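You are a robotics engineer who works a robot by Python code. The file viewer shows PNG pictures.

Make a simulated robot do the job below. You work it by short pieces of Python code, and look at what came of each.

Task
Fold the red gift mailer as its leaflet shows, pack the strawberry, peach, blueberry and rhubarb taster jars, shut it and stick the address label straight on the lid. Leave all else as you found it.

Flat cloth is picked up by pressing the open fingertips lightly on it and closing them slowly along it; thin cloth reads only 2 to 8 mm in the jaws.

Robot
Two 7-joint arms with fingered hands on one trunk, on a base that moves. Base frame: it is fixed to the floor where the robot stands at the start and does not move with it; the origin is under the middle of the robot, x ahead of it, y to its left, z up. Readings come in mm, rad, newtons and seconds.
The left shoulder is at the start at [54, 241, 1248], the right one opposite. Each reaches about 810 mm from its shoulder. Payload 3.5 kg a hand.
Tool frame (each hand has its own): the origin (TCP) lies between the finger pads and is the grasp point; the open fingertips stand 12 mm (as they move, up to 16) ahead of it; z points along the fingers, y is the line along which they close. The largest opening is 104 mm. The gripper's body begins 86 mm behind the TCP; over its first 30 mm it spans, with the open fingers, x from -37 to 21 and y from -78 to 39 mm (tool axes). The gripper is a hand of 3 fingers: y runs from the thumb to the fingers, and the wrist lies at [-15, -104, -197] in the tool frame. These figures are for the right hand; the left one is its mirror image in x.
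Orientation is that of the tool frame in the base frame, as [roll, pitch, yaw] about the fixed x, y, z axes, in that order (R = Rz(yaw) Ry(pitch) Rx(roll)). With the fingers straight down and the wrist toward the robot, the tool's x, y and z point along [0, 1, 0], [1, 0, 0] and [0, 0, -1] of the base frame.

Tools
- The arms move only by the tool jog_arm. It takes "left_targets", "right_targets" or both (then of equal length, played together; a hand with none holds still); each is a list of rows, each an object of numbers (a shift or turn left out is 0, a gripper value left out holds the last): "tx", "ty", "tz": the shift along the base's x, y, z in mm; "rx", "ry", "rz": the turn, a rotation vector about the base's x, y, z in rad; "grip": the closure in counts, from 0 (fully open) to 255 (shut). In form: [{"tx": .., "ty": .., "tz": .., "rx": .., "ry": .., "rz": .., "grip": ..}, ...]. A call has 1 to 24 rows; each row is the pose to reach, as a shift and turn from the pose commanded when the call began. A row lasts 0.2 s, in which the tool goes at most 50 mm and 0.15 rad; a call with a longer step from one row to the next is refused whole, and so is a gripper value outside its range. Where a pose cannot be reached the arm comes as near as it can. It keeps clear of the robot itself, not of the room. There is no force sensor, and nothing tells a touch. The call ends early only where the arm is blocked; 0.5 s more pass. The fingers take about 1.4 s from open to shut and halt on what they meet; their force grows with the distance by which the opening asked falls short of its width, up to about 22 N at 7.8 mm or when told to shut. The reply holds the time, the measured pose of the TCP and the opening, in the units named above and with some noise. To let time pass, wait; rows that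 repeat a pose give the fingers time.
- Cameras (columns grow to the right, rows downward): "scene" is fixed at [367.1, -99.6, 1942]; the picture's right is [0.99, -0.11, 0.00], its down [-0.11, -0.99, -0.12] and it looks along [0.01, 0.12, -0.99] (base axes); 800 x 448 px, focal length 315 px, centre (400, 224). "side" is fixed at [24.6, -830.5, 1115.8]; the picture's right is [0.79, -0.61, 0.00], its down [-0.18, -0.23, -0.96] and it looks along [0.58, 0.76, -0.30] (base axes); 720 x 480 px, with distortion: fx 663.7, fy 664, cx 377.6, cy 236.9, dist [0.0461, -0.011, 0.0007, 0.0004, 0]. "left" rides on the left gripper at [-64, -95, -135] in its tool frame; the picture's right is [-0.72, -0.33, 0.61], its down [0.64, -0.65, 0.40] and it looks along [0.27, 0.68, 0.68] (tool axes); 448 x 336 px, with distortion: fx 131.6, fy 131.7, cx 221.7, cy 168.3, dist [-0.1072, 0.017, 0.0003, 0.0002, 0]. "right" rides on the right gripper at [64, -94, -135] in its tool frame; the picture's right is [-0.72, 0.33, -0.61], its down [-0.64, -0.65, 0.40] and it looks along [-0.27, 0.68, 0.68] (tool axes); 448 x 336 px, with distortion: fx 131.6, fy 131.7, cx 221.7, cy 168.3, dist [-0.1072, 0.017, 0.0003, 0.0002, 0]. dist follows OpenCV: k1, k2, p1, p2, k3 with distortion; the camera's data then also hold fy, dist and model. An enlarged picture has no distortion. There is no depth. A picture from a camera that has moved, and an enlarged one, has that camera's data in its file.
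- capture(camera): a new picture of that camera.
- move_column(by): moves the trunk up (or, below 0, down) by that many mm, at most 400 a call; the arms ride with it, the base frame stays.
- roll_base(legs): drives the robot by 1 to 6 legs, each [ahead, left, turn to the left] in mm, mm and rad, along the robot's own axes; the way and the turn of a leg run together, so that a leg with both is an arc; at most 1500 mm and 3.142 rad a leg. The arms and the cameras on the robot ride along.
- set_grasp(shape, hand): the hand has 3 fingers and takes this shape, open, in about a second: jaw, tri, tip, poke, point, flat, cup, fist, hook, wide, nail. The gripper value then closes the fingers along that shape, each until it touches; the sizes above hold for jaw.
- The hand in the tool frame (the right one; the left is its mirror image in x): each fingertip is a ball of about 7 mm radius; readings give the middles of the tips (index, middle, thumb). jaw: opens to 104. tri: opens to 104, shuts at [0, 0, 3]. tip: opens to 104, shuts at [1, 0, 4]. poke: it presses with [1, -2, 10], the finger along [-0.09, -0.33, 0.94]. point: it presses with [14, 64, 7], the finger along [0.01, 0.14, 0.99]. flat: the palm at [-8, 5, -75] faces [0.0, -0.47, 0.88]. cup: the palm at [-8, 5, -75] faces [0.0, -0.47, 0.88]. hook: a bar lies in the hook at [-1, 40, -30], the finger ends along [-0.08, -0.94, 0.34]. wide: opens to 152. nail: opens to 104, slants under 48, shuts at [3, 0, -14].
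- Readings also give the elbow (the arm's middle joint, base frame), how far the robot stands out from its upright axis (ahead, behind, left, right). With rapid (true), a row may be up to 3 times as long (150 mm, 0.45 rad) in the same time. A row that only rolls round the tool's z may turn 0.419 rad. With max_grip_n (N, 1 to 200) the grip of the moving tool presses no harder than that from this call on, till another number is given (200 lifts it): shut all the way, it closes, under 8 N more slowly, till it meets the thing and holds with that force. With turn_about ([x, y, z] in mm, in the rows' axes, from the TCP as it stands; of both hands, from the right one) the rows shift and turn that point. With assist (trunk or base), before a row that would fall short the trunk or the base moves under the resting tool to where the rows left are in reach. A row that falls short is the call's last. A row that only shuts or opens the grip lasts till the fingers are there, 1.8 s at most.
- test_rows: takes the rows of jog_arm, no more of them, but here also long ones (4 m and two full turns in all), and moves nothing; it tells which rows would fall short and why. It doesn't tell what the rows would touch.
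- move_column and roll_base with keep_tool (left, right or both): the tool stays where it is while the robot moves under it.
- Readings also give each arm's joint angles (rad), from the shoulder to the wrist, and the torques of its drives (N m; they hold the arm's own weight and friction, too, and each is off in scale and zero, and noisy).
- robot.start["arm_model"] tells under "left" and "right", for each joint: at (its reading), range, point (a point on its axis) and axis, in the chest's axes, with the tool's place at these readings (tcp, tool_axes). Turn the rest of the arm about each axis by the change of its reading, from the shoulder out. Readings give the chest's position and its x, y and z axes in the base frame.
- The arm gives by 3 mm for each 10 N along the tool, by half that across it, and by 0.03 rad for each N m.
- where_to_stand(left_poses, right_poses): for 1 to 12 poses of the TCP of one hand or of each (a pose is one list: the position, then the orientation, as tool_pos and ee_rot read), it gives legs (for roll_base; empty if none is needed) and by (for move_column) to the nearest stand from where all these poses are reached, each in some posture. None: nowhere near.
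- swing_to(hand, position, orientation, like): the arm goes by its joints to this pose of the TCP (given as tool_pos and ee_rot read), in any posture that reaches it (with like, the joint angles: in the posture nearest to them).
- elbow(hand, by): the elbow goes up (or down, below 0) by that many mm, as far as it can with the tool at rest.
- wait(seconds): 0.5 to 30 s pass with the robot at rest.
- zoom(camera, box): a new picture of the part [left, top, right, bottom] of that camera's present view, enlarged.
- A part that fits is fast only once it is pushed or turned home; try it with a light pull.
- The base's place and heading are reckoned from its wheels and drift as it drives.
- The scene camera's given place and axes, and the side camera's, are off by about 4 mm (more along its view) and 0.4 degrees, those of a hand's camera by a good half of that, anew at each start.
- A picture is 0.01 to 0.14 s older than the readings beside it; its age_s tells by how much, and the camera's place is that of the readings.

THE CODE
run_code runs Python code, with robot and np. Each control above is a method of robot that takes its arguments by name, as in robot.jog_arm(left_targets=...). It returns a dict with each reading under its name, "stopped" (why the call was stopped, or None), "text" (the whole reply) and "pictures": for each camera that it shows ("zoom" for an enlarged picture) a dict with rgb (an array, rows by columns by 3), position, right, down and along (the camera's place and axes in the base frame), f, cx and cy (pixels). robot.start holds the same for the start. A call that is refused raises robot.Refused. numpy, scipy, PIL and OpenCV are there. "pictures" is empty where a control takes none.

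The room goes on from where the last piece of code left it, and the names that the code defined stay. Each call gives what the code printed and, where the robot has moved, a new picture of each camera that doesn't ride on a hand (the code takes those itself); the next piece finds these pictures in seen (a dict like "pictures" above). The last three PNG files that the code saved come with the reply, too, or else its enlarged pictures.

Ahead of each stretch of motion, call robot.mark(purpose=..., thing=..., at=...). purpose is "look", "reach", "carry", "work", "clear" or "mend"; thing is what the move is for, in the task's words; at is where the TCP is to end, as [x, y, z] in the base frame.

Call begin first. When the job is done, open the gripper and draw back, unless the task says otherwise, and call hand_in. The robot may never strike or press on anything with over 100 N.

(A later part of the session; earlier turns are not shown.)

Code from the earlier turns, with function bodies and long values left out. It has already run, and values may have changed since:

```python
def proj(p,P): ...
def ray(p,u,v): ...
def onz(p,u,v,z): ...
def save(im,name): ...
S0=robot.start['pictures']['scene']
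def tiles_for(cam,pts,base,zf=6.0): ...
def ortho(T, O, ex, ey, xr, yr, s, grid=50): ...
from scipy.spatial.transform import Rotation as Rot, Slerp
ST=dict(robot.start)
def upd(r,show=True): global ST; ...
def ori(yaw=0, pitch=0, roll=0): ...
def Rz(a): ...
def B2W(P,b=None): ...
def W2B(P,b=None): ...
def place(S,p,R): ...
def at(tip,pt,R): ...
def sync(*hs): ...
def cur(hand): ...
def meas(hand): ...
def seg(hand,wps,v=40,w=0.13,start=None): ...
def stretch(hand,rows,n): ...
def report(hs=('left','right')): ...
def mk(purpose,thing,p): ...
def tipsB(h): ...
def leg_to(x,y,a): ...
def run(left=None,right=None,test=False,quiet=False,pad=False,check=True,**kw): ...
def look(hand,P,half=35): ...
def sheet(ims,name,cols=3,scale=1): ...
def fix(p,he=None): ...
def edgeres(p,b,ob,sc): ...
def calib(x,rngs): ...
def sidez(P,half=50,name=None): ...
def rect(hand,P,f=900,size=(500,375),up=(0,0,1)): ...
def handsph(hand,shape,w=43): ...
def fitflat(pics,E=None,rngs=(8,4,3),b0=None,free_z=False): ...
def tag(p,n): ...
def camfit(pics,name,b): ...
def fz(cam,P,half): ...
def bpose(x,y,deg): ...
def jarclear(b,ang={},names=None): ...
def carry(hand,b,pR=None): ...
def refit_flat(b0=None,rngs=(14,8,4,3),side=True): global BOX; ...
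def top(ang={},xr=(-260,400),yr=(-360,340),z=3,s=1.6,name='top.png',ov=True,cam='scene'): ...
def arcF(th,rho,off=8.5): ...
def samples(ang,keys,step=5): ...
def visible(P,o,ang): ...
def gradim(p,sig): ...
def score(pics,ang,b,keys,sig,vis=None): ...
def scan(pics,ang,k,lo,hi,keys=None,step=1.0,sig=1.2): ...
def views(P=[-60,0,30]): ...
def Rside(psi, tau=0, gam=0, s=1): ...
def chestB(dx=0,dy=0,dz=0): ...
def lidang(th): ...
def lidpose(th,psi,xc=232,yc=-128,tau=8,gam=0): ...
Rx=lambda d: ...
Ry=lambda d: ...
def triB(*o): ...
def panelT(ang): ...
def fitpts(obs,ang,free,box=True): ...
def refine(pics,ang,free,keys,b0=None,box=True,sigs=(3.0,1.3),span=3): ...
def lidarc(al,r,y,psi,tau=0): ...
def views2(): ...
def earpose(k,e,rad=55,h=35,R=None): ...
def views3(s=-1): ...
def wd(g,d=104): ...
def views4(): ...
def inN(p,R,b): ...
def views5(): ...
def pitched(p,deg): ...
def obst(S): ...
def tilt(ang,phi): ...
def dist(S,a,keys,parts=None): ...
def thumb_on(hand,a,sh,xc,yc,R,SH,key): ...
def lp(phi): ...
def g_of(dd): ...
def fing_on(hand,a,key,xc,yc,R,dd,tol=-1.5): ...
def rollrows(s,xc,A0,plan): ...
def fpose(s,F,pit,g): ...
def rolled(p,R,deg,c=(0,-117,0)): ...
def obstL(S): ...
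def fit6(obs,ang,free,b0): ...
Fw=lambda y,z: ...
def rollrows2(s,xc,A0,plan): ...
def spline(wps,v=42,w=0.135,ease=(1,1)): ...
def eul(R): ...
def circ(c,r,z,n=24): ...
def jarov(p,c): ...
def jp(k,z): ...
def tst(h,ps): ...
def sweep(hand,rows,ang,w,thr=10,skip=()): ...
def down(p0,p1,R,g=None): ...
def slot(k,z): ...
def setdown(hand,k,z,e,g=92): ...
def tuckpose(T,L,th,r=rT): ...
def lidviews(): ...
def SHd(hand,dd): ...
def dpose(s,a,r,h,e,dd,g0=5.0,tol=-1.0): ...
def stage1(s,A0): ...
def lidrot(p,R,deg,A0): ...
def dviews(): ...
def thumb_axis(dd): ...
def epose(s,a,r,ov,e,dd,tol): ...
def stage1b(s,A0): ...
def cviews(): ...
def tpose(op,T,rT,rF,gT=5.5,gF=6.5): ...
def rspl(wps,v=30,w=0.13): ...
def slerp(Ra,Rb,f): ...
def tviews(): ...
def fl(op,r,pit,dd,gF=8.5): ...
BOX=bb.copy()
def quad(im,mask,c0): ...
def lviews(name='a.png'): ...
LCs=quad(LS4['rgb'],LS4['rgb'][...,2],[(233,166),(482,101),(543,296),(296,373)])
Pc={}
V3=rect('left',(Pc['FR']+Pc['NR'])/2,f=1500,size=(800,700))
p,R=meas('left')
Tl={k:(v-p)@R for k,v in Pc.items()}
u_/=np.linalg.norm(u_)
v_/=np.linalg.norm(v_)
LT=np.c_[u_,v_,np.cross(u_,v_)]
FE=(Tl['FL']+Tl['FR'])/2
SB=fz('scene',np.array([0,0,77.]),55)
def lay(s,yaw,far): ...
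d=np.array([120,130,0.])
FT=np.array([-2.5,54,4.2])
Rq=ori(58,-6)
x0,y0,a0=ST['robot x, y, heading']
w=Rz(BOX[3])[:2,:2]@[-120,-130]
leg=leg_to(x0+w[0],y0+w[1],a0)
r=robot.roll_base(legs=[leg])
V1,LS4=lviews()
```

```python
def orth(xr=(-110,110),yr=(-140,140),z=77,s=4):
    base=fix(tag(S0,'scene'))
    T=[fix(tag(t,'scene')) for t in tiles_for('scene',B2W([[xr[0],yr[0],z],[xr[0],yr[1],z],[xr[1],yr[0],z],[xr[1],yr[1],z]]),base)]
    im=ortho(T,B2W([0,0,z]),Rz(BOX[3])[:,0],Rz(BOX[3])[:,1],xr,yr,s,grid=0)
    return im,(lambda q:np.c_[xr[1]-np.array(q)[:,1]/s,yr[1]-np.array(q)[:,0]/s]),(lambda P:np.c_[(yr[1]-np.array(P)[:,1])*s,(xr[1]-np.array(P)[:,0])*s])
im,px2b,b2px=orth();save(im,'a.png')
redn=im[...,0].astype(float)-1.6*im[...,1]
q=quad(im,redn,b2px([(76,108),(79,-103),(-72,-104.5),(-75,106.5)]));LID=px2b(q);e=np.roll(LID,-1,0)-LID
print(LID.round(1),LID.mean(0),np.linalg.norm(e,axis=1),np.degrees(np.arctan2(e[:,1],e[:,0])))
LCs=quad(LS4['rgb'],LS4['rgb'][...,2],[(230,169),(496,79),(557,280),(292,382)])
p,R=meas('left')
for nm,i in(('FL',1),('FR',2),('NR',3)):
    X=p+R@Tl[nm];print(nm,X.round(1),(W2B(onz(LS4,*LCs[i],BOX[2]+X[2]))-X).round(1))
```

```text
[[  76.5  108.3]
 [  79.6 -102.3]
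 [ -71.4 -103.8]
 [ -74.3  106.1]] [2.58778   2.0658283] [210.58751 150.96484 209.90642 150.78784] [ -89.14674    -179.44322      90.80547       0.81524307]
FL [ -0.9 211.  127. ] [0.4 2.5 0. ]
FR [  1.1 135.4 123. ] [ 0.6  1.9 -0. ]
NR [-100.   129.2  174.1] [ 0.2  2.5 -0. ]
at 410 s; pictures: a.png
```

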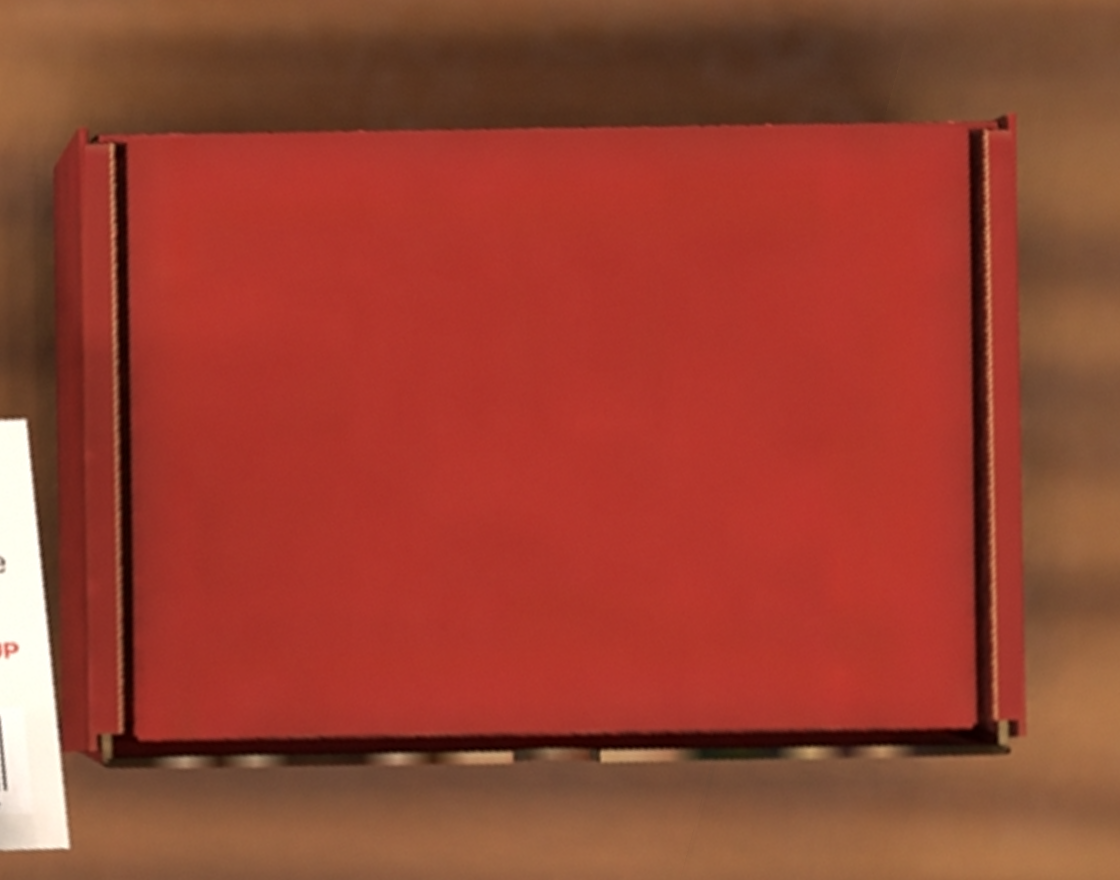

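```python
FAR=np.array([58.0,-19.0,77.5]);YAW=0.8
a,b=lay(22,YAW,FAR+[0,0,12]);pl,Rl=cur('left');pr,Rr=cur('right')
Lr=rspl([(pl,Rl,255),((-55,60,158),slerp(Rl,b,0.7) if True else b,255),(a+[-1,4,12],b,255),(a,b,255)],v=30)
Rq=ori(58,-6,0);w1=at(FT,(-45,-135,158),ori(50,4));w2=at(FT,(44,-72,125),Rq)
Rr_=spline([(pr,(40,16),27),(w1,(50,4),27),(w2,(58,-6),27)],v=34)
def boxcl(h,rows,dd):
    m={}
    for p,R,g in rows:
        for nm,v in place(SHd(h,dd),p,R).items():
            d=np.linalg.norm(np.maximum(0,np.abs(v[:,:3]-[0.5,2,39])-[81,118,39]),axis=1)-v[:,3];m[nm]=round(min(m.get(nm,999),d.min()),1)
    return m
def hands(L,R_,dl=15,dr=109):
    n=max(len(L),len(R_));L=stretch('left',L,n);R_=stretch('right',R_,n);m=999
    for (p,R,g),(q,S,g2) in zip(L,R_):
        A=np.vstack(list(place(SHd('left',dl),p,R).values()));Bq=np.vstack(list(place(SHd('right',dr),q,S).values()))
        m=min(m,(np.linalg.norm(A[:,None,:3]-Bq[None,:,:3],axis=2)-A[:,None,3]-Bq[None,:,3]).min())
    return m
print(len(Lr),len(Rr_),boxcl('left',Lr,15),boxcl('right',Rr_,109),hands(Lr,Rr_),[round(float((p+R@FE)[2])) for p,R,g in Lr])
print(run(left=Lr,right=Rr_,test=True))
```

```text
9 9 {'body': np.float64(62.4), 'cam': np.float64(83.9), 'thumb': np.float64(27.7), 'index': np.float64(48.2), 'mid': np.float64(47.2)} {'body': np.float64(116.5), 'cam': np.float64(179.7), 'thumb': np.float64(67.3), 'index': np.float64(39.1), 'mid': np.float64(39.1)} 60.589676316440816 [125, 124, 122, 120, 117, 114, 110, 100, 90]
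every row is in reach

True
at 410 s; pictures: scene, side
```

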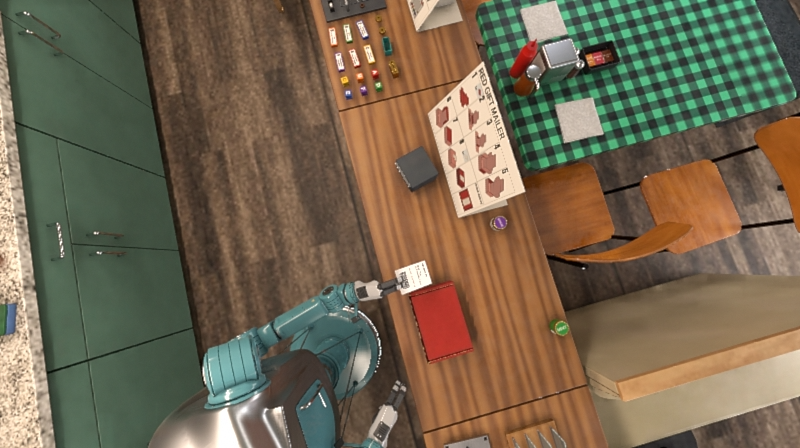

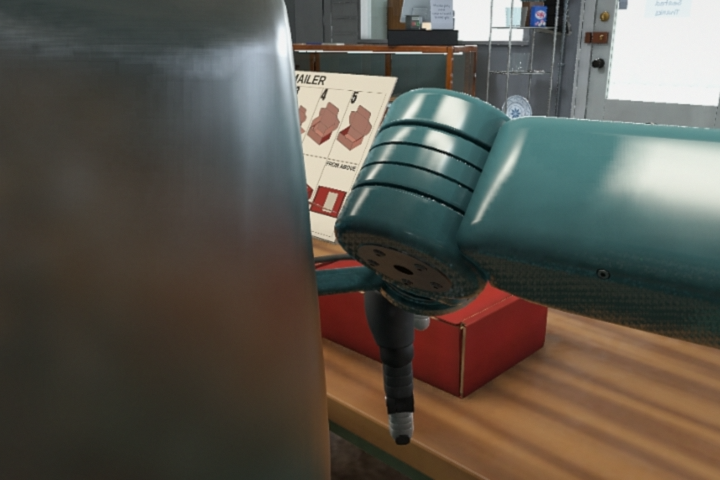

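```python
mk('carry','address label',a);run(left=Lr,right=Rr_)
p,R=meas('left');c=p+R@[0,-5,45]
V1=rect('left',c,f=750,size=(700,450));LS4=fz('scene',c,45);SD=fz('side',c,80);VR=rect('right',c,f=700,size=(700,450))
sheet([V1,LS4,SD,VR],'a.png',2)
for nm in Tl: X=p+R@Tl[nm];print(nm,X.round(1),proj(LS4,B2W(X)).round(),proj(V1,B2W(X)).round(),proj(SD,B2W(X)).round())
```

```text
t 415.0
left tcp [-35.2 -16.2 127.1] err [-0.1  3.  -0.6] [ 0.2  0.  -0.2] w 0.0 tips [[-5.0, 3.8, 4.3], [12.2, 6.4, 3.3], [0.1, -5.0, 1.9]] tq [6.63, -0.96, 0.72, 5.9, -0.66, 0.39, 0.0]
right tcp [  13.1 -117.1  134.2] err [-0.5 -1.2 -0.7] [-0.2  0.1  0. ] w 93.5 tips [[6.4, 54.2, 3.6], [-11.2, 53.6, 4.9], [-0.3, -55.6, 3.1]] tq [14.25, -0.71, 5.84, 0.18, 0.11, 0.51, 0.06]
FL [57.7 21.7 88.9] [[503.  77.]] [[300. 313.]] [[368. 246.]]
FR [ 58.1 -54.   88.8] [[561. 281.]] [[515. 309.]] [[607. 312.]]
NR [-47.1 -55.4 131.3] [[299. 393.]] [[439.  68.]] [[348. 246.]]
at 415 s; pictures: scene, side, a.png
```

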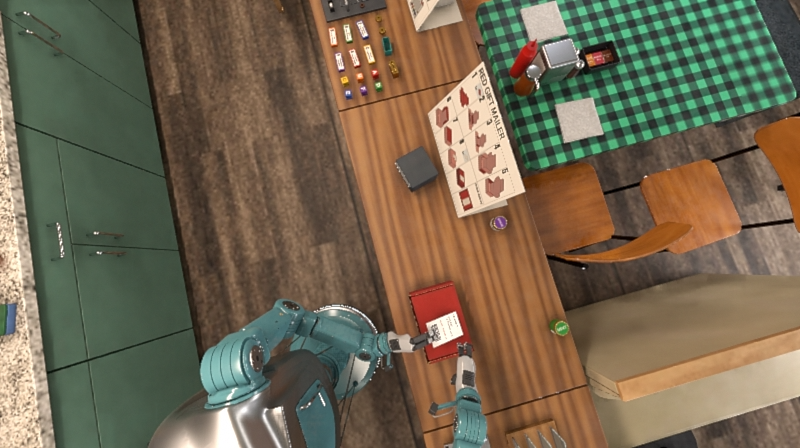

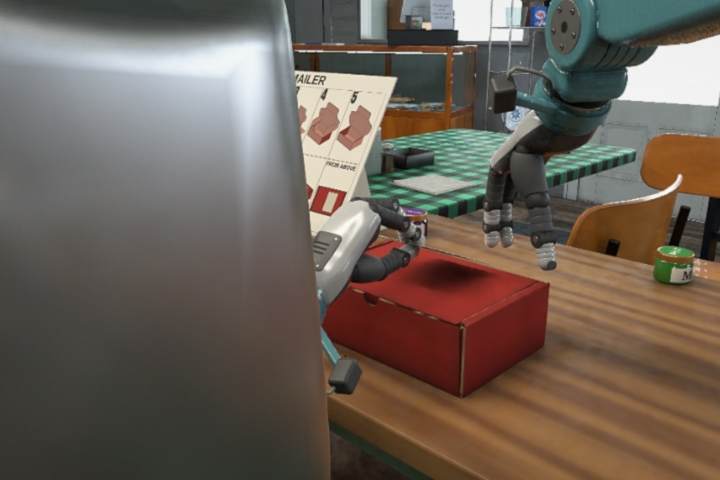

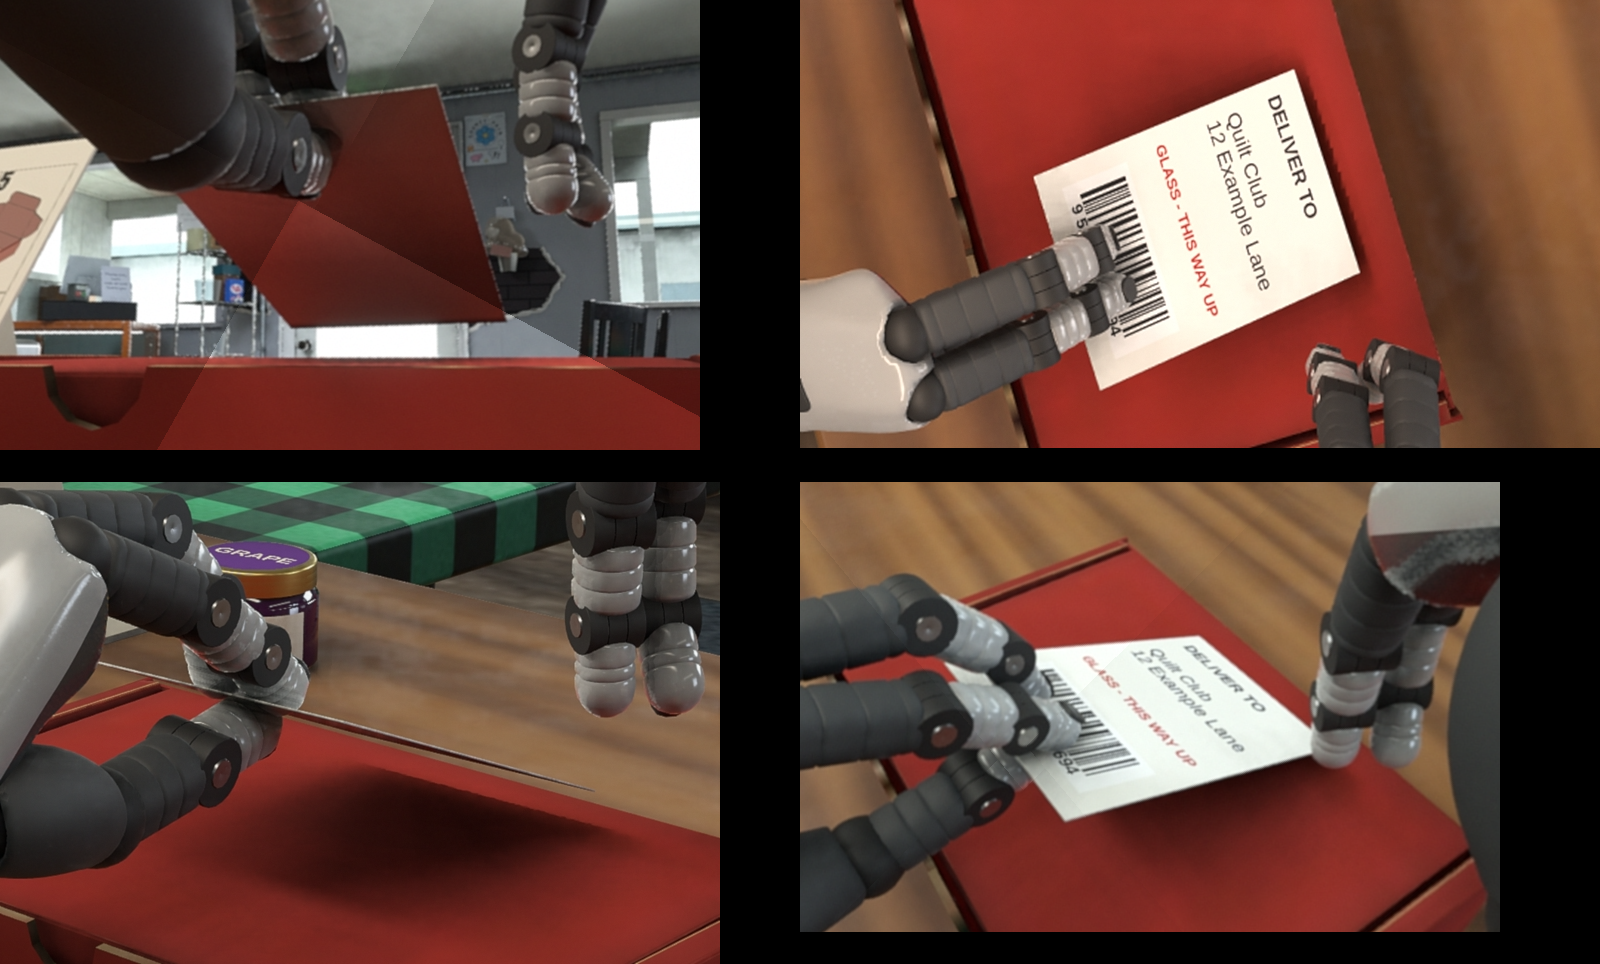

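```python
from scipy.optimize import least_squares
LW,LL=75.8,113.8
LM={'NL':(-LL/2,LW/2,0),'FL':(LL/2,LW/2,0),'FR':(LL/2,-LW/2,0),'NR':(-LL/2,-LW/2,0)}
def lpts(x): 
    Rl=Rot.from_euler('xyz',x[3:6],degrees=True).as_matrix();return {k:x[:3]+Rl@np.array(v) for k,v in LM.items()},Rl
def lfit(obs,x0):
    def res(x):
        P,_=lpts(x);o=[]
        for pic,handcam,wt,d in obs:
            for k,uv in d.items():
                X=P[k]-(np.r_[x[6:8],0] if handcam else 0);dist=np.linalg.norm(B2W(X)-pic['position'])
                o+=list((proj(pic,B2W(X))[0]-uv)*dist/pic['f']*wt)
        return np.r_[o,(x[6:8]-[0.4,2.3])*0.3]
    s=least_squares(res,x0);return s.x,s.fun
LCs=quad(LS4['rgb'],LS4['rgb'][...,2],[(233,176),(494,69),(560,273),(300,390)])
x,f=lfit([(LS4,0,2,dict(zip(['NL','FL','FR','NR'],LCs))),(V1,1,1,{'FL':(291,327),'FR':(506,320),'NR':(439,86)}),(VR,1,0.5,{'FL':(399,154),'NR':(266,339)}),(SD,0,0.3,{'FR':(594,309)})],np.array([5,-16,110,0,22,1,0,2.]))
print(x.round(2),f.round(1));P,Rl=lpts(x)
for k in P:print(k,P[k].round(1))
print(tipsB('left').round(1))
# lid height in the left view
print([W2B(o+d*((B2W([-73,0,0])-o)@Rz(BOX[3])[:,0])/(d@Rz(BOX[3])[:,0])).round(1) for o,d in [ray(V1,u,v) for u,v in((200,358),(400,358),(600,359))]])
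```

```text
[  4.52 -15.21 106.82  -1.22  22.1    1.94  -3.    -0.89] [ 0.2  0.6 -0.4  1.  -0.  -0.7  0.3 -1.   0.4 -0.6 -0.  -0.6 -0.5  0.1 -0.1  1.   0.1  0.5  0.4  0.8 -1.  -1. ]
NL [-49.8  20.9 127.5]
FL [55.6 24.4 84.7]
FR [ 58.8 -51.3  86.2]
NR [-46.6 -54.9 129. ]
[[-29.9 -20.9 129.8]
 [-30.6  -3.6 131.7]
 [-34.7 -16.3 121.7]]
[array([-73. , -17.7,  73.6]), array([-73. , -54.1,  73.6]), array([-73. , -84.2,  73.5])]
at 415 s; pictures: none, as the robot has not moved
```

```python
pl,Rc=cur('left');fe=(P['FL']+P['FR'])/2
Rt=lambda s:Rz(np.radians(YAW))@Rot.from_euler('y',s,degrees=True).as_matrix()
dR=Rt(22.1)@Rl.T;off=pl-fe      # commanded TCP from the far edge
FARs=np.array([58.3,-16.7,75.5])
def lp(s,far,sh=None):
    piv=Rt(s)@Rt(22.1).T;ph=Rt(s if sh is None else sh)@Rt(22.1).T
    return np.array(far)+piv@dR@off,ph@dR@Rc
w=[lp(22.1,FARs+[0,0,5]),lp(22.1,FARs+[0,0,1.5]),lp(21.3,FARs,21.8),lp(19.5,FARs,20.8),lp(18,FARs,20)]
Lr=[(p,R,255) for p,R in w]
for p,R,g in Lr:print(p.round(1),np.round(eul(R),1))
Rq=ori(58,-6,-4);IT=np.array([6.4,54.2,3.6]);MT=np.array([-11.2,53.6,4.9]);print('mid-index',(Rq@(MT-IT)).round(1),'thumb',(Rq@(np.array([-0.3,-55.6,3.1])-IT)).round(1))
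Rq=ori(58,-6,4) if abs((ori(58,-6,4)@(MT-IT))[2])<abs((Rq@(MT-IT))[2]) else Rq
print('mid-index',(Rq@(MT-IT)).round(1),'thumb',(Rq@(np.array([-0.3,-55.6,3.1])-IT)).round(1),eul(Rq))
q1=at(IT,(41,-15,102),Rq);Rr_=seg('right',[(at(IT,(41,-26,113),Rq),Rq,27,16),(q1,Rq,27,9)])
print(boxcl('left',Lr,12),boxcl('right',Rr_,109),hands(Lr,Rr_),len(Rr_))
if run(left=Lr,right=Rr_,test=True):
    mk('carry','address label',Lr[-1][0]);run(left=Lr,right=Rr_)
    def v4(c=(10,-17,90)):
        c=np.array(c,float);V1=rect('left',c,f=750,size=(700,450));LS4=fz('scene',c,45);SD=fz('side',c,80);VR=rect('right',c,f=700,size=(700,450))
        sheet([V1,LS4,SD,VR],'a.png',2);return V1,LS4,SD,VR
    V1,LS4,SD,VR=v4();print(tipsB('left').round(1),tipsB('right').round(1))
```

```text
[-34.1 -20.6 122.7] [-0.1 74.6 -2.1]
[-34.1 -20.6 119.2] [-0.1 74.6 -2.1]
[-34.7 -20.7 116.4] [-0.1 74.9 -2.1]
[-35.9 -20.7 113.5] [-0.2 75.9 -2.1]
[-36.9 -20.7 111. ] [-0.2 76.7 -2.1]
mid-index [ 14.6 -10.    0. ] thumb [-52.9 -95.7  12.4]
mid-index [ 14.6 -10.    0. ] thumb [-52.9 -95.7  12.4] [58. -6. -4.]
{'body': np.float64(50.0), 'cam': np.float64(84.8), 'thumb': np.float64(11.1), 'index': np.float64(30.1), 'mid': np.float64(29.5)} {'body': np.float64(93.3), 'cam': np.float64(149.1), 'thumb': np.float64(28.4), 'index': np.float64(15.6), 'mid': np.float64(16.8)} 53.56258409472427 5
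every row is in reach

t 416.5
left tcp [-37.2 -19.  110.2] err [-0.4  1.7 -0.8] [ 0.  -0.1 -0. ] w 0.0 tips [[-5.0, 3.8, 4.3], [12.2, 6.4, 3.3], [0.1, -5.0, 1.9]] tq [6.23, -1.15, 0.88, 5.9, -0.53, 0.42, -0.03]
right tcp [ 18.7 -64.3 111.5] err [ 1.2 -0.9 -0.2] [-0.   0.1  0.1] w 93.5 tips [[6.4, 54.2, 3.6], [-11.2, 53.6, 4.9], [-0.3, -55.6, 3.1]] tq [14.15, -1.61, 5.21, -0.04, -0.03, 0.52, 0.13]
[[-32.2 -23.9 113.1]
 [-32.5  -6.6 115.2]
 [-36.5 -19.1 104.9]] [[  42.1  -15.8  101.7]
 [  56.7  -25.8  101.7]
 [ -10.6 -111.6  114.3]]
at 417 s; pictures: scene, side, a.png
```

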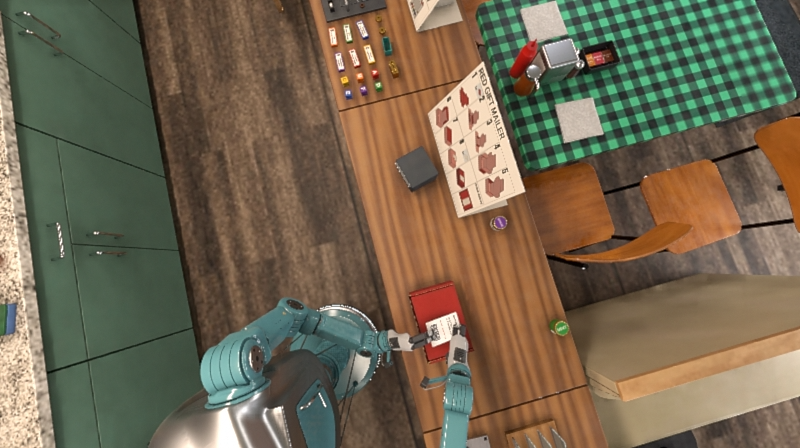

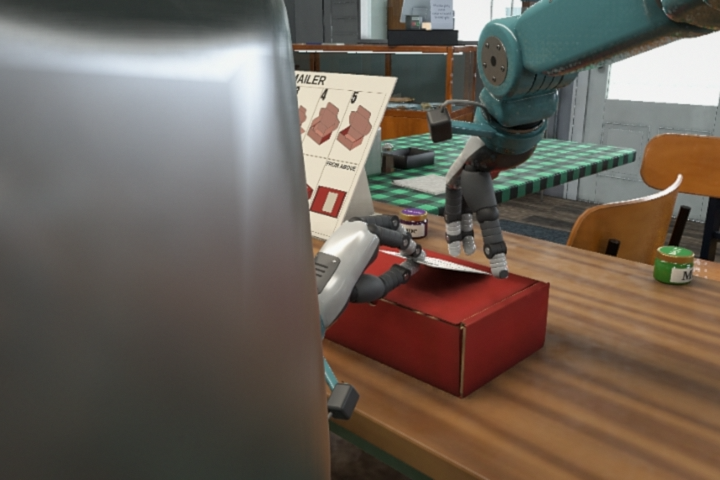

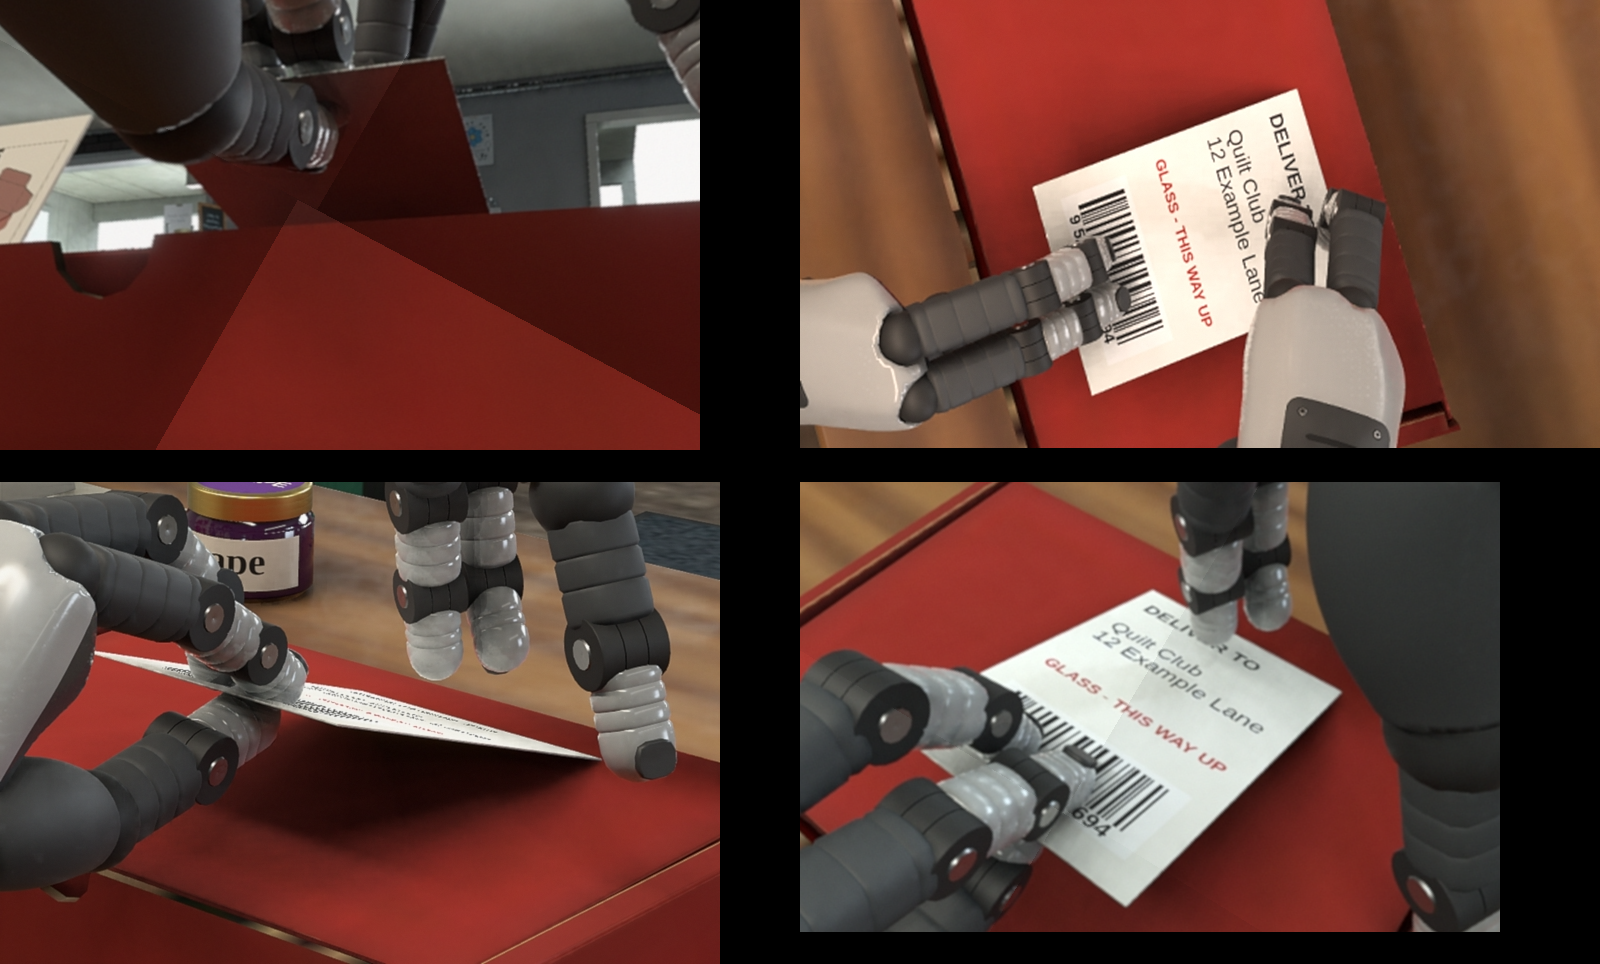

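```python
from scipy.ndimage import map_coordinates as mc
def edge(g,a,b,t0=0.08,t1=0.92):
    a=np.array(a,float);b=np.array(b,float);d=(b-a)/np.linalg.norm(b-a);n=np.array([-d[1],d[0]]);pts=[]
    for t in np.linspace(t0,t1,30):
        p=a+(b-a)*t;ss=np.linspace(-6,6,49);v=mc(g.astype(float),[(p[1]+ss*n[1]),(p[0]+ss*n[0])],order=1);w=np.gradient(v)**2;pts.append(p+n*(w@ss)/w.sum())
    return np.array(pts)
g=LS4['rgb'][...,2]
fe_=np.array([W2B(onz(LS4,u,v,BOX[2]+77.5)) for u,v in edge(g,(497,88),(527,190),0.05,0.9)]);k=np.polyfit(fe_[:,1],fe_[:,0],1);print('far edge yaw',-np.degrees(np.arctan(k[0])),'x at -17',np.polyval(k,-17))
print('FL',W2B(onz(LS4,497,88,BOX[2]+77.5)).round(1))
for z in (112,114,116):print(z,'NL',W2B(onz(LS4,232,186,BOX[2]+z)).round(1),'NR',W2B(onz(LS4,292,395,BOX[2]+z)).round(1))
print('R cam',[W2B(onz(VR,u,v,BOX[2]+77.5)).round(1) for u,v in((352,108),(542,210))],triB((LS4,292,395),(VR,326,425)),triB((LS4,497,88),(VR,352,108)))
print(W2B(onz(SD,602,278,BOX[2]+77.5)))
```

```text
far edge yaw 0.7802483317187976 x at -17 58.271502849879475
FL [57.9 21.4 77.5]
112 NL [-49.9  19.6 112. ] NR [-48.7 -56.9 112. ]
114 NL [-50.  20. 114.] NR [-48.8 -56.4 114. ]
116 NL [-50.   20.4 116. ] NR [-48.9 -55.8 116. ]
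R cam [array([59.2, 21.3, 77.5]), array([ 60.3, -55.2,  77.5])] (array([-48.2, -56.5, 114.7]), array([0.7, 0.7])) (array([58.3, 21.2, 78.1]), array([0.5, 0.5]))
[ 58.73029888 -54.22607494  77.5       ]
at 417 s; pictures: none, as the robot has not moved
```

```python
pl,Rc=cur('left')
q2=at(IT,(38.5,-11,83.3),Rq);q0,_=cur('right')
Rr_=[(q0+(q2-q0)*[0.8,0.8,0.45],Rq,27),(q0+(q2-q0)*[1,1,0.72],Rq,27),(q0+(q2-q0)*[1,1,0.89],Rq,27),(q2,Rq,27)]
Lr=[(pl+[0,0,-z],Rc,255) for z in (0,0.7,2,3)]
mk('work','address label',q2);run(left=Lr,right=Rr_)
V1,LS4,SD,VR=v4();print(tipsB('left').round(1),tipsB('right').round(1))
```

```text
t 417.8
left tcp [-37.9 -19.  107.7] err [-1.   1.7 -0.3] [ 0.  -0.1 -0. ] w 1.0 tips [[-7.2, 4.0, 3.0], [10.9, 5.2, 2.2], [0.1, -5.0, 1.9]] tq [6.87, -1.62, 0.52, 6.74, -1.25, 0.68, 0.07]
right tcp [ 17.5 -56.5  98.2] err [2.5 2.9 5.2] [ 1.1 -0.6  0.1] w 94.9 tips [[5.0, 55.0, 4.3], [-11.2, 53.6, 4.9], [-0.3, -55.6, 3.1]] tq [9.4, -1.22, 2.03, 0.22, 0.26, -0.43, -0.06]
[[-34.1 -26.1 111.1]
 [-34.5  -7.9 111.8]
 [-37.1 -19.1 102.4]] [[  42.6   -8.    89. ]
 [  55.6  -17.8   89.6]
 [ -11.9 -103.8   99.7]]
at 418 s; pictures: scene, side, a.png
```

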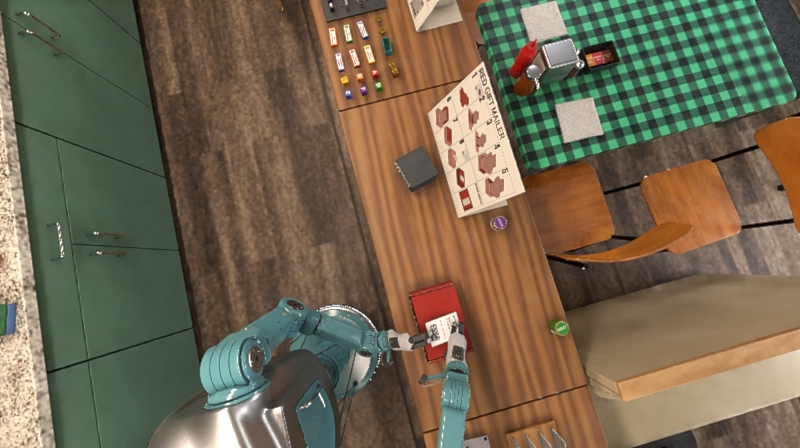

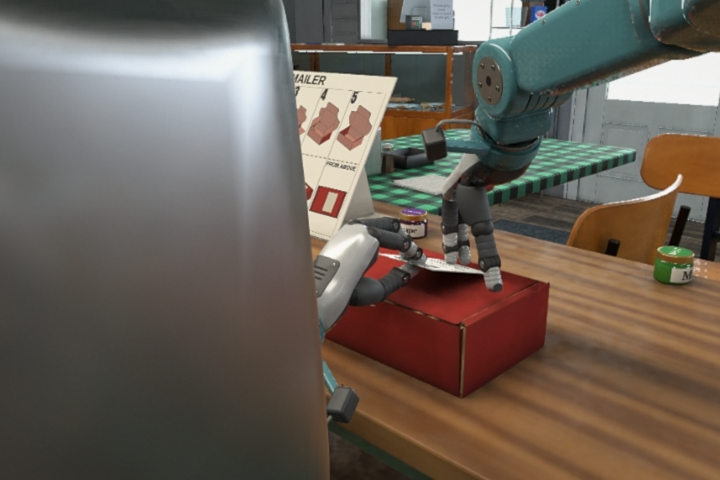

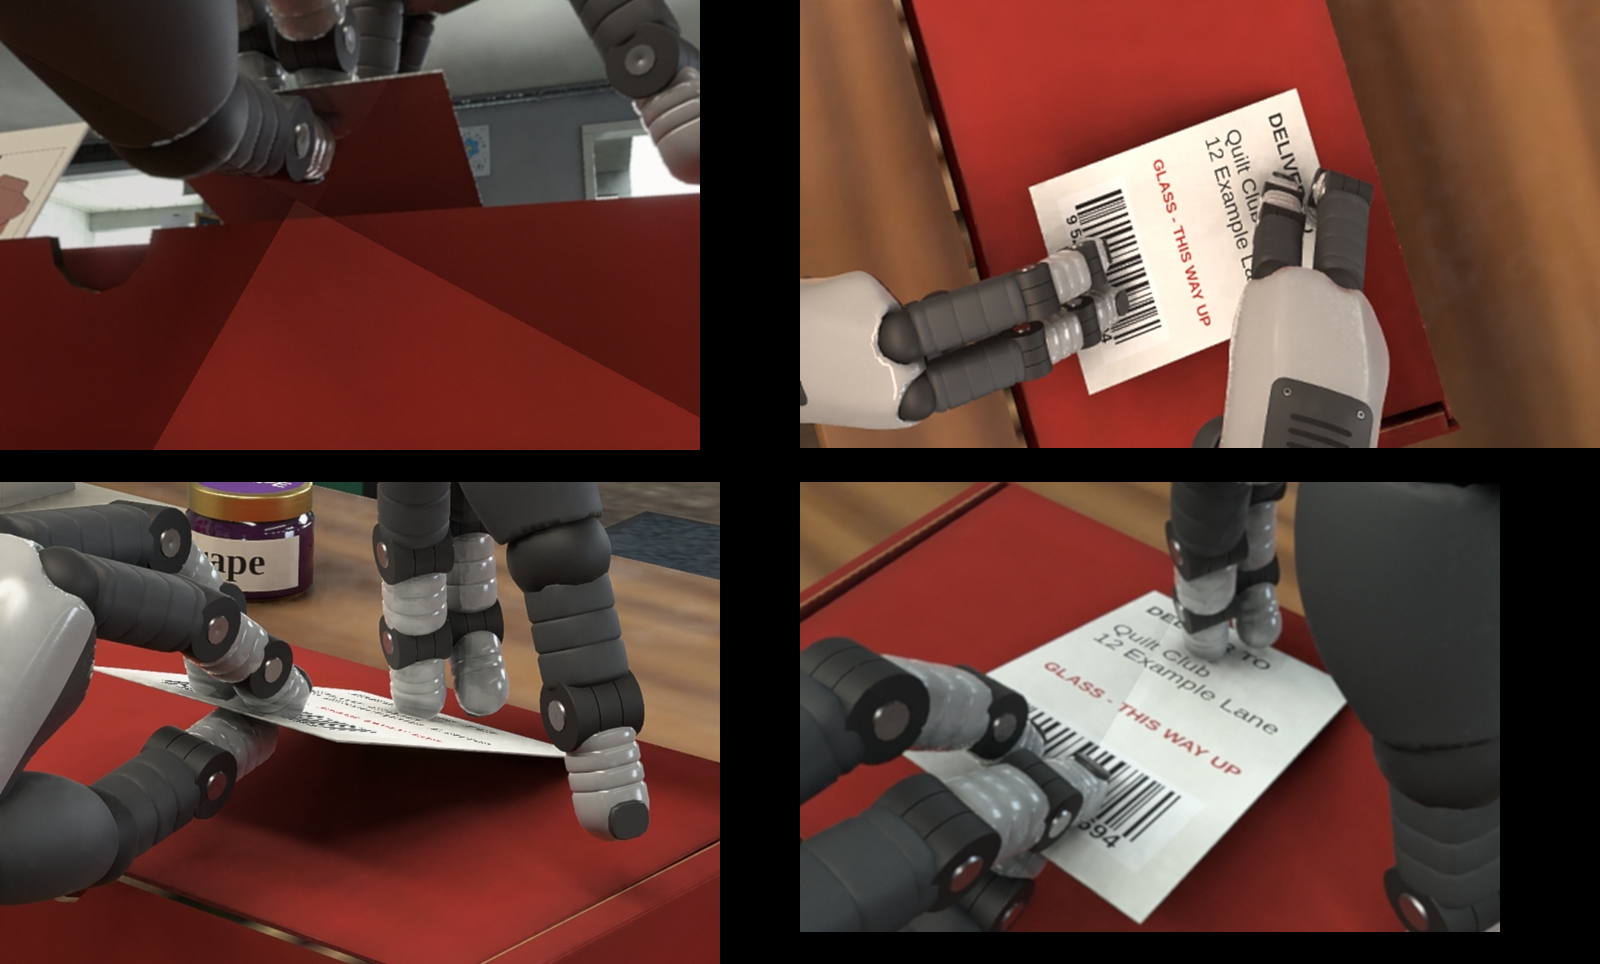

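```python
pl,Rc=cur('left');q2,_=cur('right')
qa=q2+[2,1,1.5];qb=q2+[1,1,-1.2]
Lr=[(pl+[0,0,1],Rc,229),(pl+[0,0,3],Rc,229),(pl+[0,0,3],Rc,229),(pl+[0,0,3],Rc,229)]+[(pl+[-x,0,z],Rc,229) for x,z in((4,3),(10,3),(16,3),(22,3),(30,3),(40,4))]
Rr_=[(qa,Rq,27)]*7+[((qa+qb)/2,Rq,27),(qb,Rq,27),(qb,Rq,27)]
print(boxcl('left',Lr[1:],25))
mk('clear','address label',Lr[-1][0]);run(left=Lr,right=Rr_)
V1,LS4,SD,VR=v4((0,-17,80));print(tipsB('left').round(1),tipsB('right').round(1))
```

```text
{'body': np.float64(50.0), 'cam': np.float64(85.6), 'thumb': np.float64(6.4), 'index': np.float64(36.5), 'mid': np.float64(35.8)}
t 420.4
left tcp [-75.6 -18.6 111.3] err [ 1.3  2.1 -0.7] [ 0.1 -0.1 -0. ] w 11.5 tips [[-5.9, 11.7, 4.0], [10.6, 11.8, 4.2], [-0.5, -12.4, 2.3]] tq [5.52, -0.99, 0.6, 5.49, -0.75, 0.54, 0.03]
right tcp [ 16.7 -57.9  93.9] err [0.7 0.5 2.1] [ 0.4 -0.3  0. ] w 94.8 tips [[6.1, 53.7, 4.1], [-12.5, 54.2, 3.9], [-0.3, -55.6, 3.1]] tq [12.39, -1.62, 3.68, 0.72, 0.29, -0.02, 0.08]
[[-69.  -24.1 121.9]
 [-68.7  -7.6 121.4]
 [-76.2 -19.5  98.7]] [[  40.2  -10.    84.2]
 [  56.2  -19.4   85.6]
 [ -12.7 -105.1   96.2]]
at 420 s; pictures: scene, side, a.png
```

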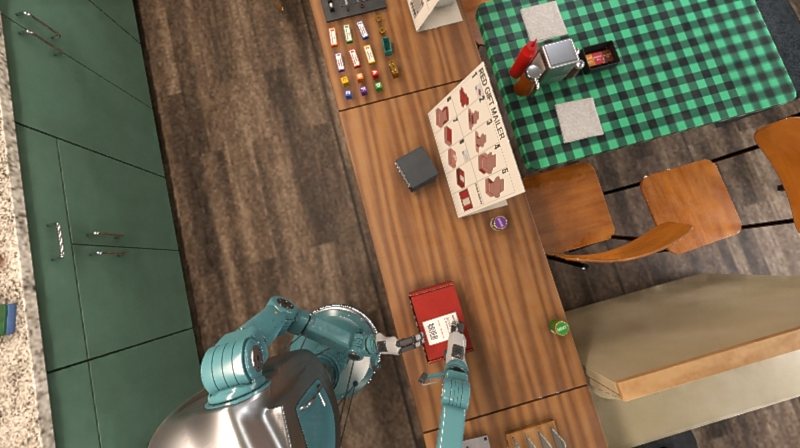

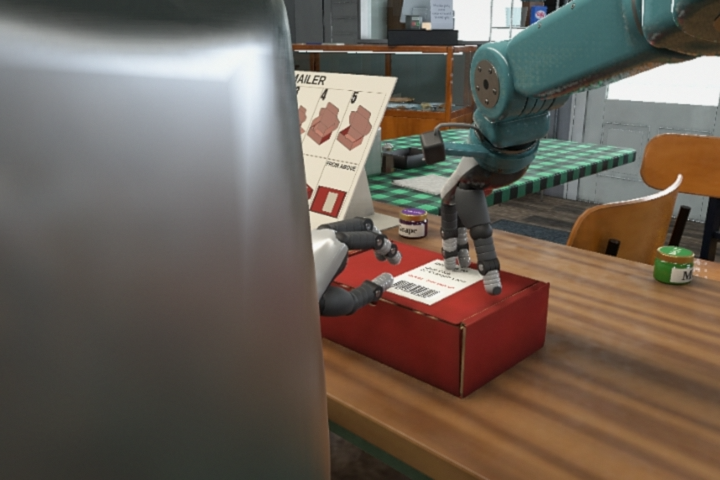

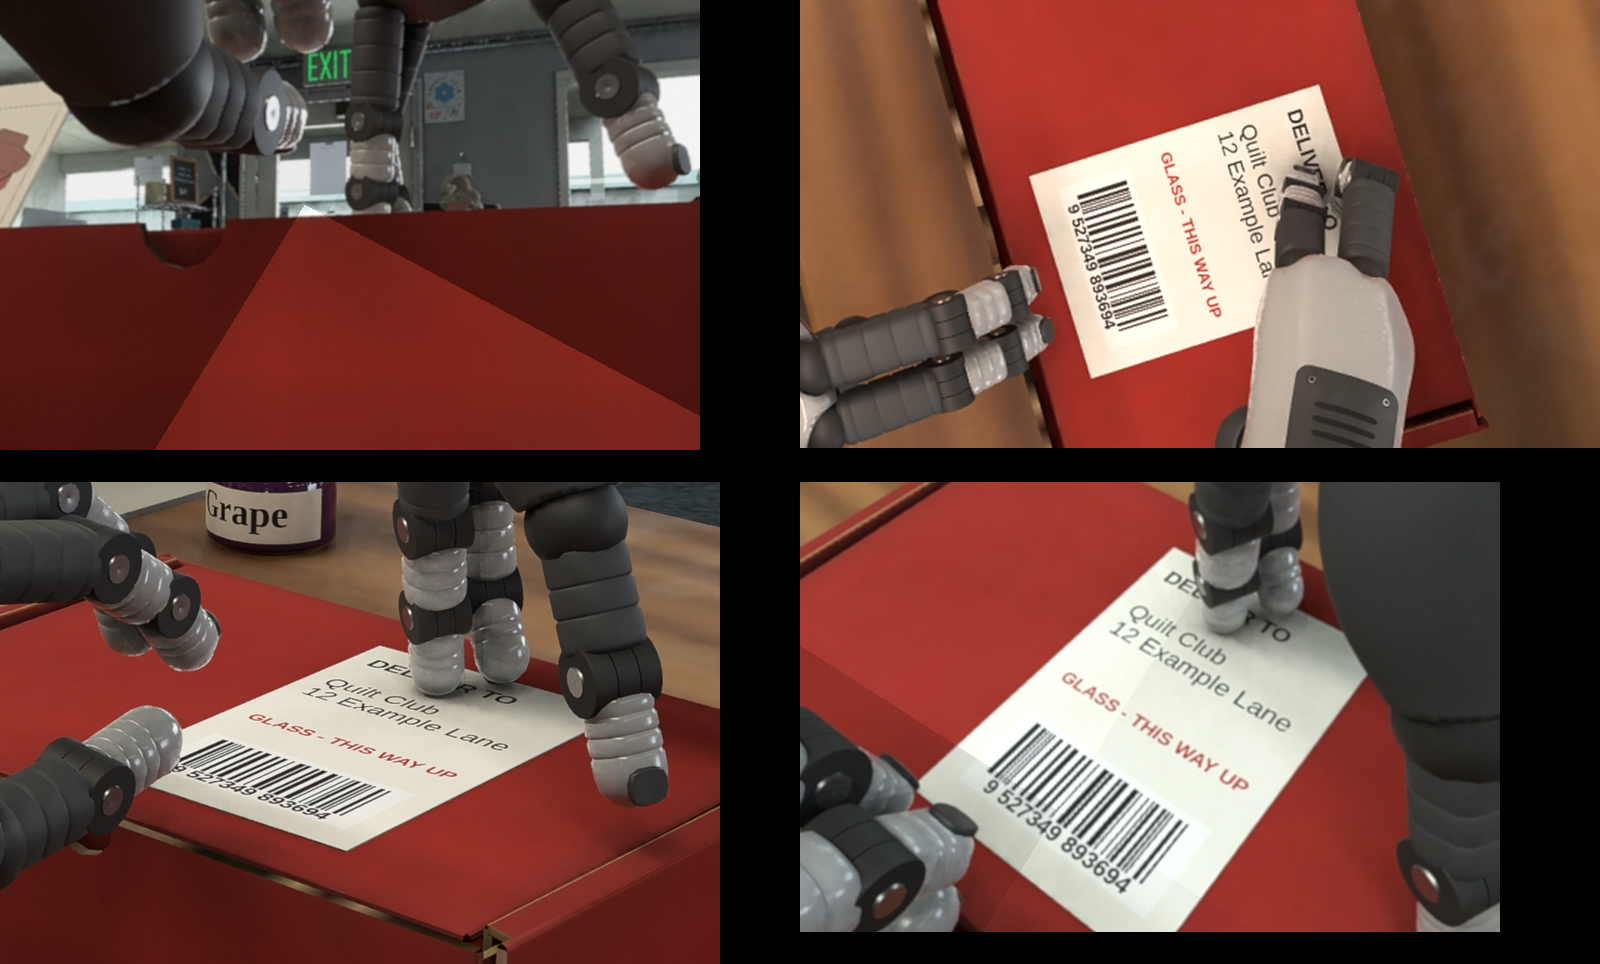

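```python
def lmeas(pic,NL,FL,NR,z=77.7):
    g=pic['rgb'][...,2]
    e=np.array([W2B(onz(pic,u,v,BOX[2]+z)) for u,v in edge(g,NL,FL)]);k=np.polyfit(e[:,0],e[:,1],1)
    n=np.array([W2B(onz(pic,u,v,BOX[2]+z)) for u,v in edge(g,NL,NR)]);k2=np.polyfit(n[:,1],n[:,0],1)
    print('left edge yaw %.2f y %.1f | near edge yaw %.2f x %.1f'%(np.degrees(np.arctan(k[0])),np.polyval(k,1.5),-np.degrees(np.arctan(k2[0])),np.polyval(k2,-17)))
lmeas(LS4,(229,176),(519,85),(291,378))
print(triB((LS4,291,378),(SD,348,368)),triB((LS4,519,85),(SD,353,164)))
```

```text
left edge yaw 2.00 y 19.5 | near edge yaw 2.05 x -57.4
(array([-55.7, -59. ,  76.4]), array([0.1, 0.1])) (array([52.8, 23.9, 78.6]), array([3.8, 3.8]))
at 420 s; pictures: none, as the robot has not moved
```

```python
pl,Rc=cur('left');q0,_=cur('right');print((q0+Rq@IT).round(1))
Lr=spline([(pl,tuple(eul(Rc)),229),(pl+[-8,25,22],(-2,72,0),229),((-95,150,175),(-10,55,0),0)],v=30)
f=lambda x,y,z:(at(IT,(x,y,z),Rq),Rq,27)
Rr_=[f(39,-10,88),f(28,-11,94),f(8,-12,95),f(-6,-13,91),f(-8,-13,85),f(-8,-13,81.5),f(-8,-13,79),f(-8,-13,79),f(-8,-13,79)]
n=max(len(Lr),len(Rr_));Lp=Lr+[Lr[-1]]*(n-len(Lr));Rp_=Rr_+[Rr_[-1]]*(n-len(Rr_))
print(len(Lr),boxcl('left',Lr[3:],119),hands(Lp,Rp_,dl=100),boxcl('right',Rr_[-1:],109))
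if run(left=Lp,right=Rp_,test=True):
    mk('work','address label',Rr_[-1][0]);run(left=Lp,right=Rp_)
    V1,LS4,SD,VR=v4((0,-17,80));print(tipsB('right').round(1))
```

```text
[ 39.5 -10.   82.1]
8 {'body': np.float64(132.6), 'cam': np.float64(163.5), 'thumb': np.float64(35.4), 'index': np.float64(125.0), 'mid': np.float64(125.0)} 53.08932922035176 {'body': np.float64(70.3), 'cam': np.float64(136.0), 'thumb': np.float64(5.4), 'index': np.float64(-7.4), 'mid': np.float64(-6.2)}
every row is in reach

t 422.7
left tcp [-93.8 152.5 174.6] err [ 1.2  2.5 -0.4] [-0.1 -0.4 -0.1] w 96.6 tips [[-6.2, 58.1, 3.2], [11.1, 59.5, 4.0], [-0.1, -58.6, 1.4]] tq [2.86, 3.98, 2.48, 5.05, -0.36, 0.46, -0.06]
right tcp [-29.3 -61.1  91.8] err [2.2 0.3 3.1] [ 0.4 -0.3  0.2] w 93.3 tips [[6.3, 53.3, 3.6], [-10.3, 53.9, 3.6], [-0.3, -55.6, 3.1]] tq [11.07, -0.3, 3.59, 0.41, 0.07, -0.07, 0.1]
[[  -6.4  -13.3   82.7]
 [   8.   -21.6   83.8]
 [ -58.5 -108.5   94. ]]
at 426 s; pictures: scene, side, a.png
```

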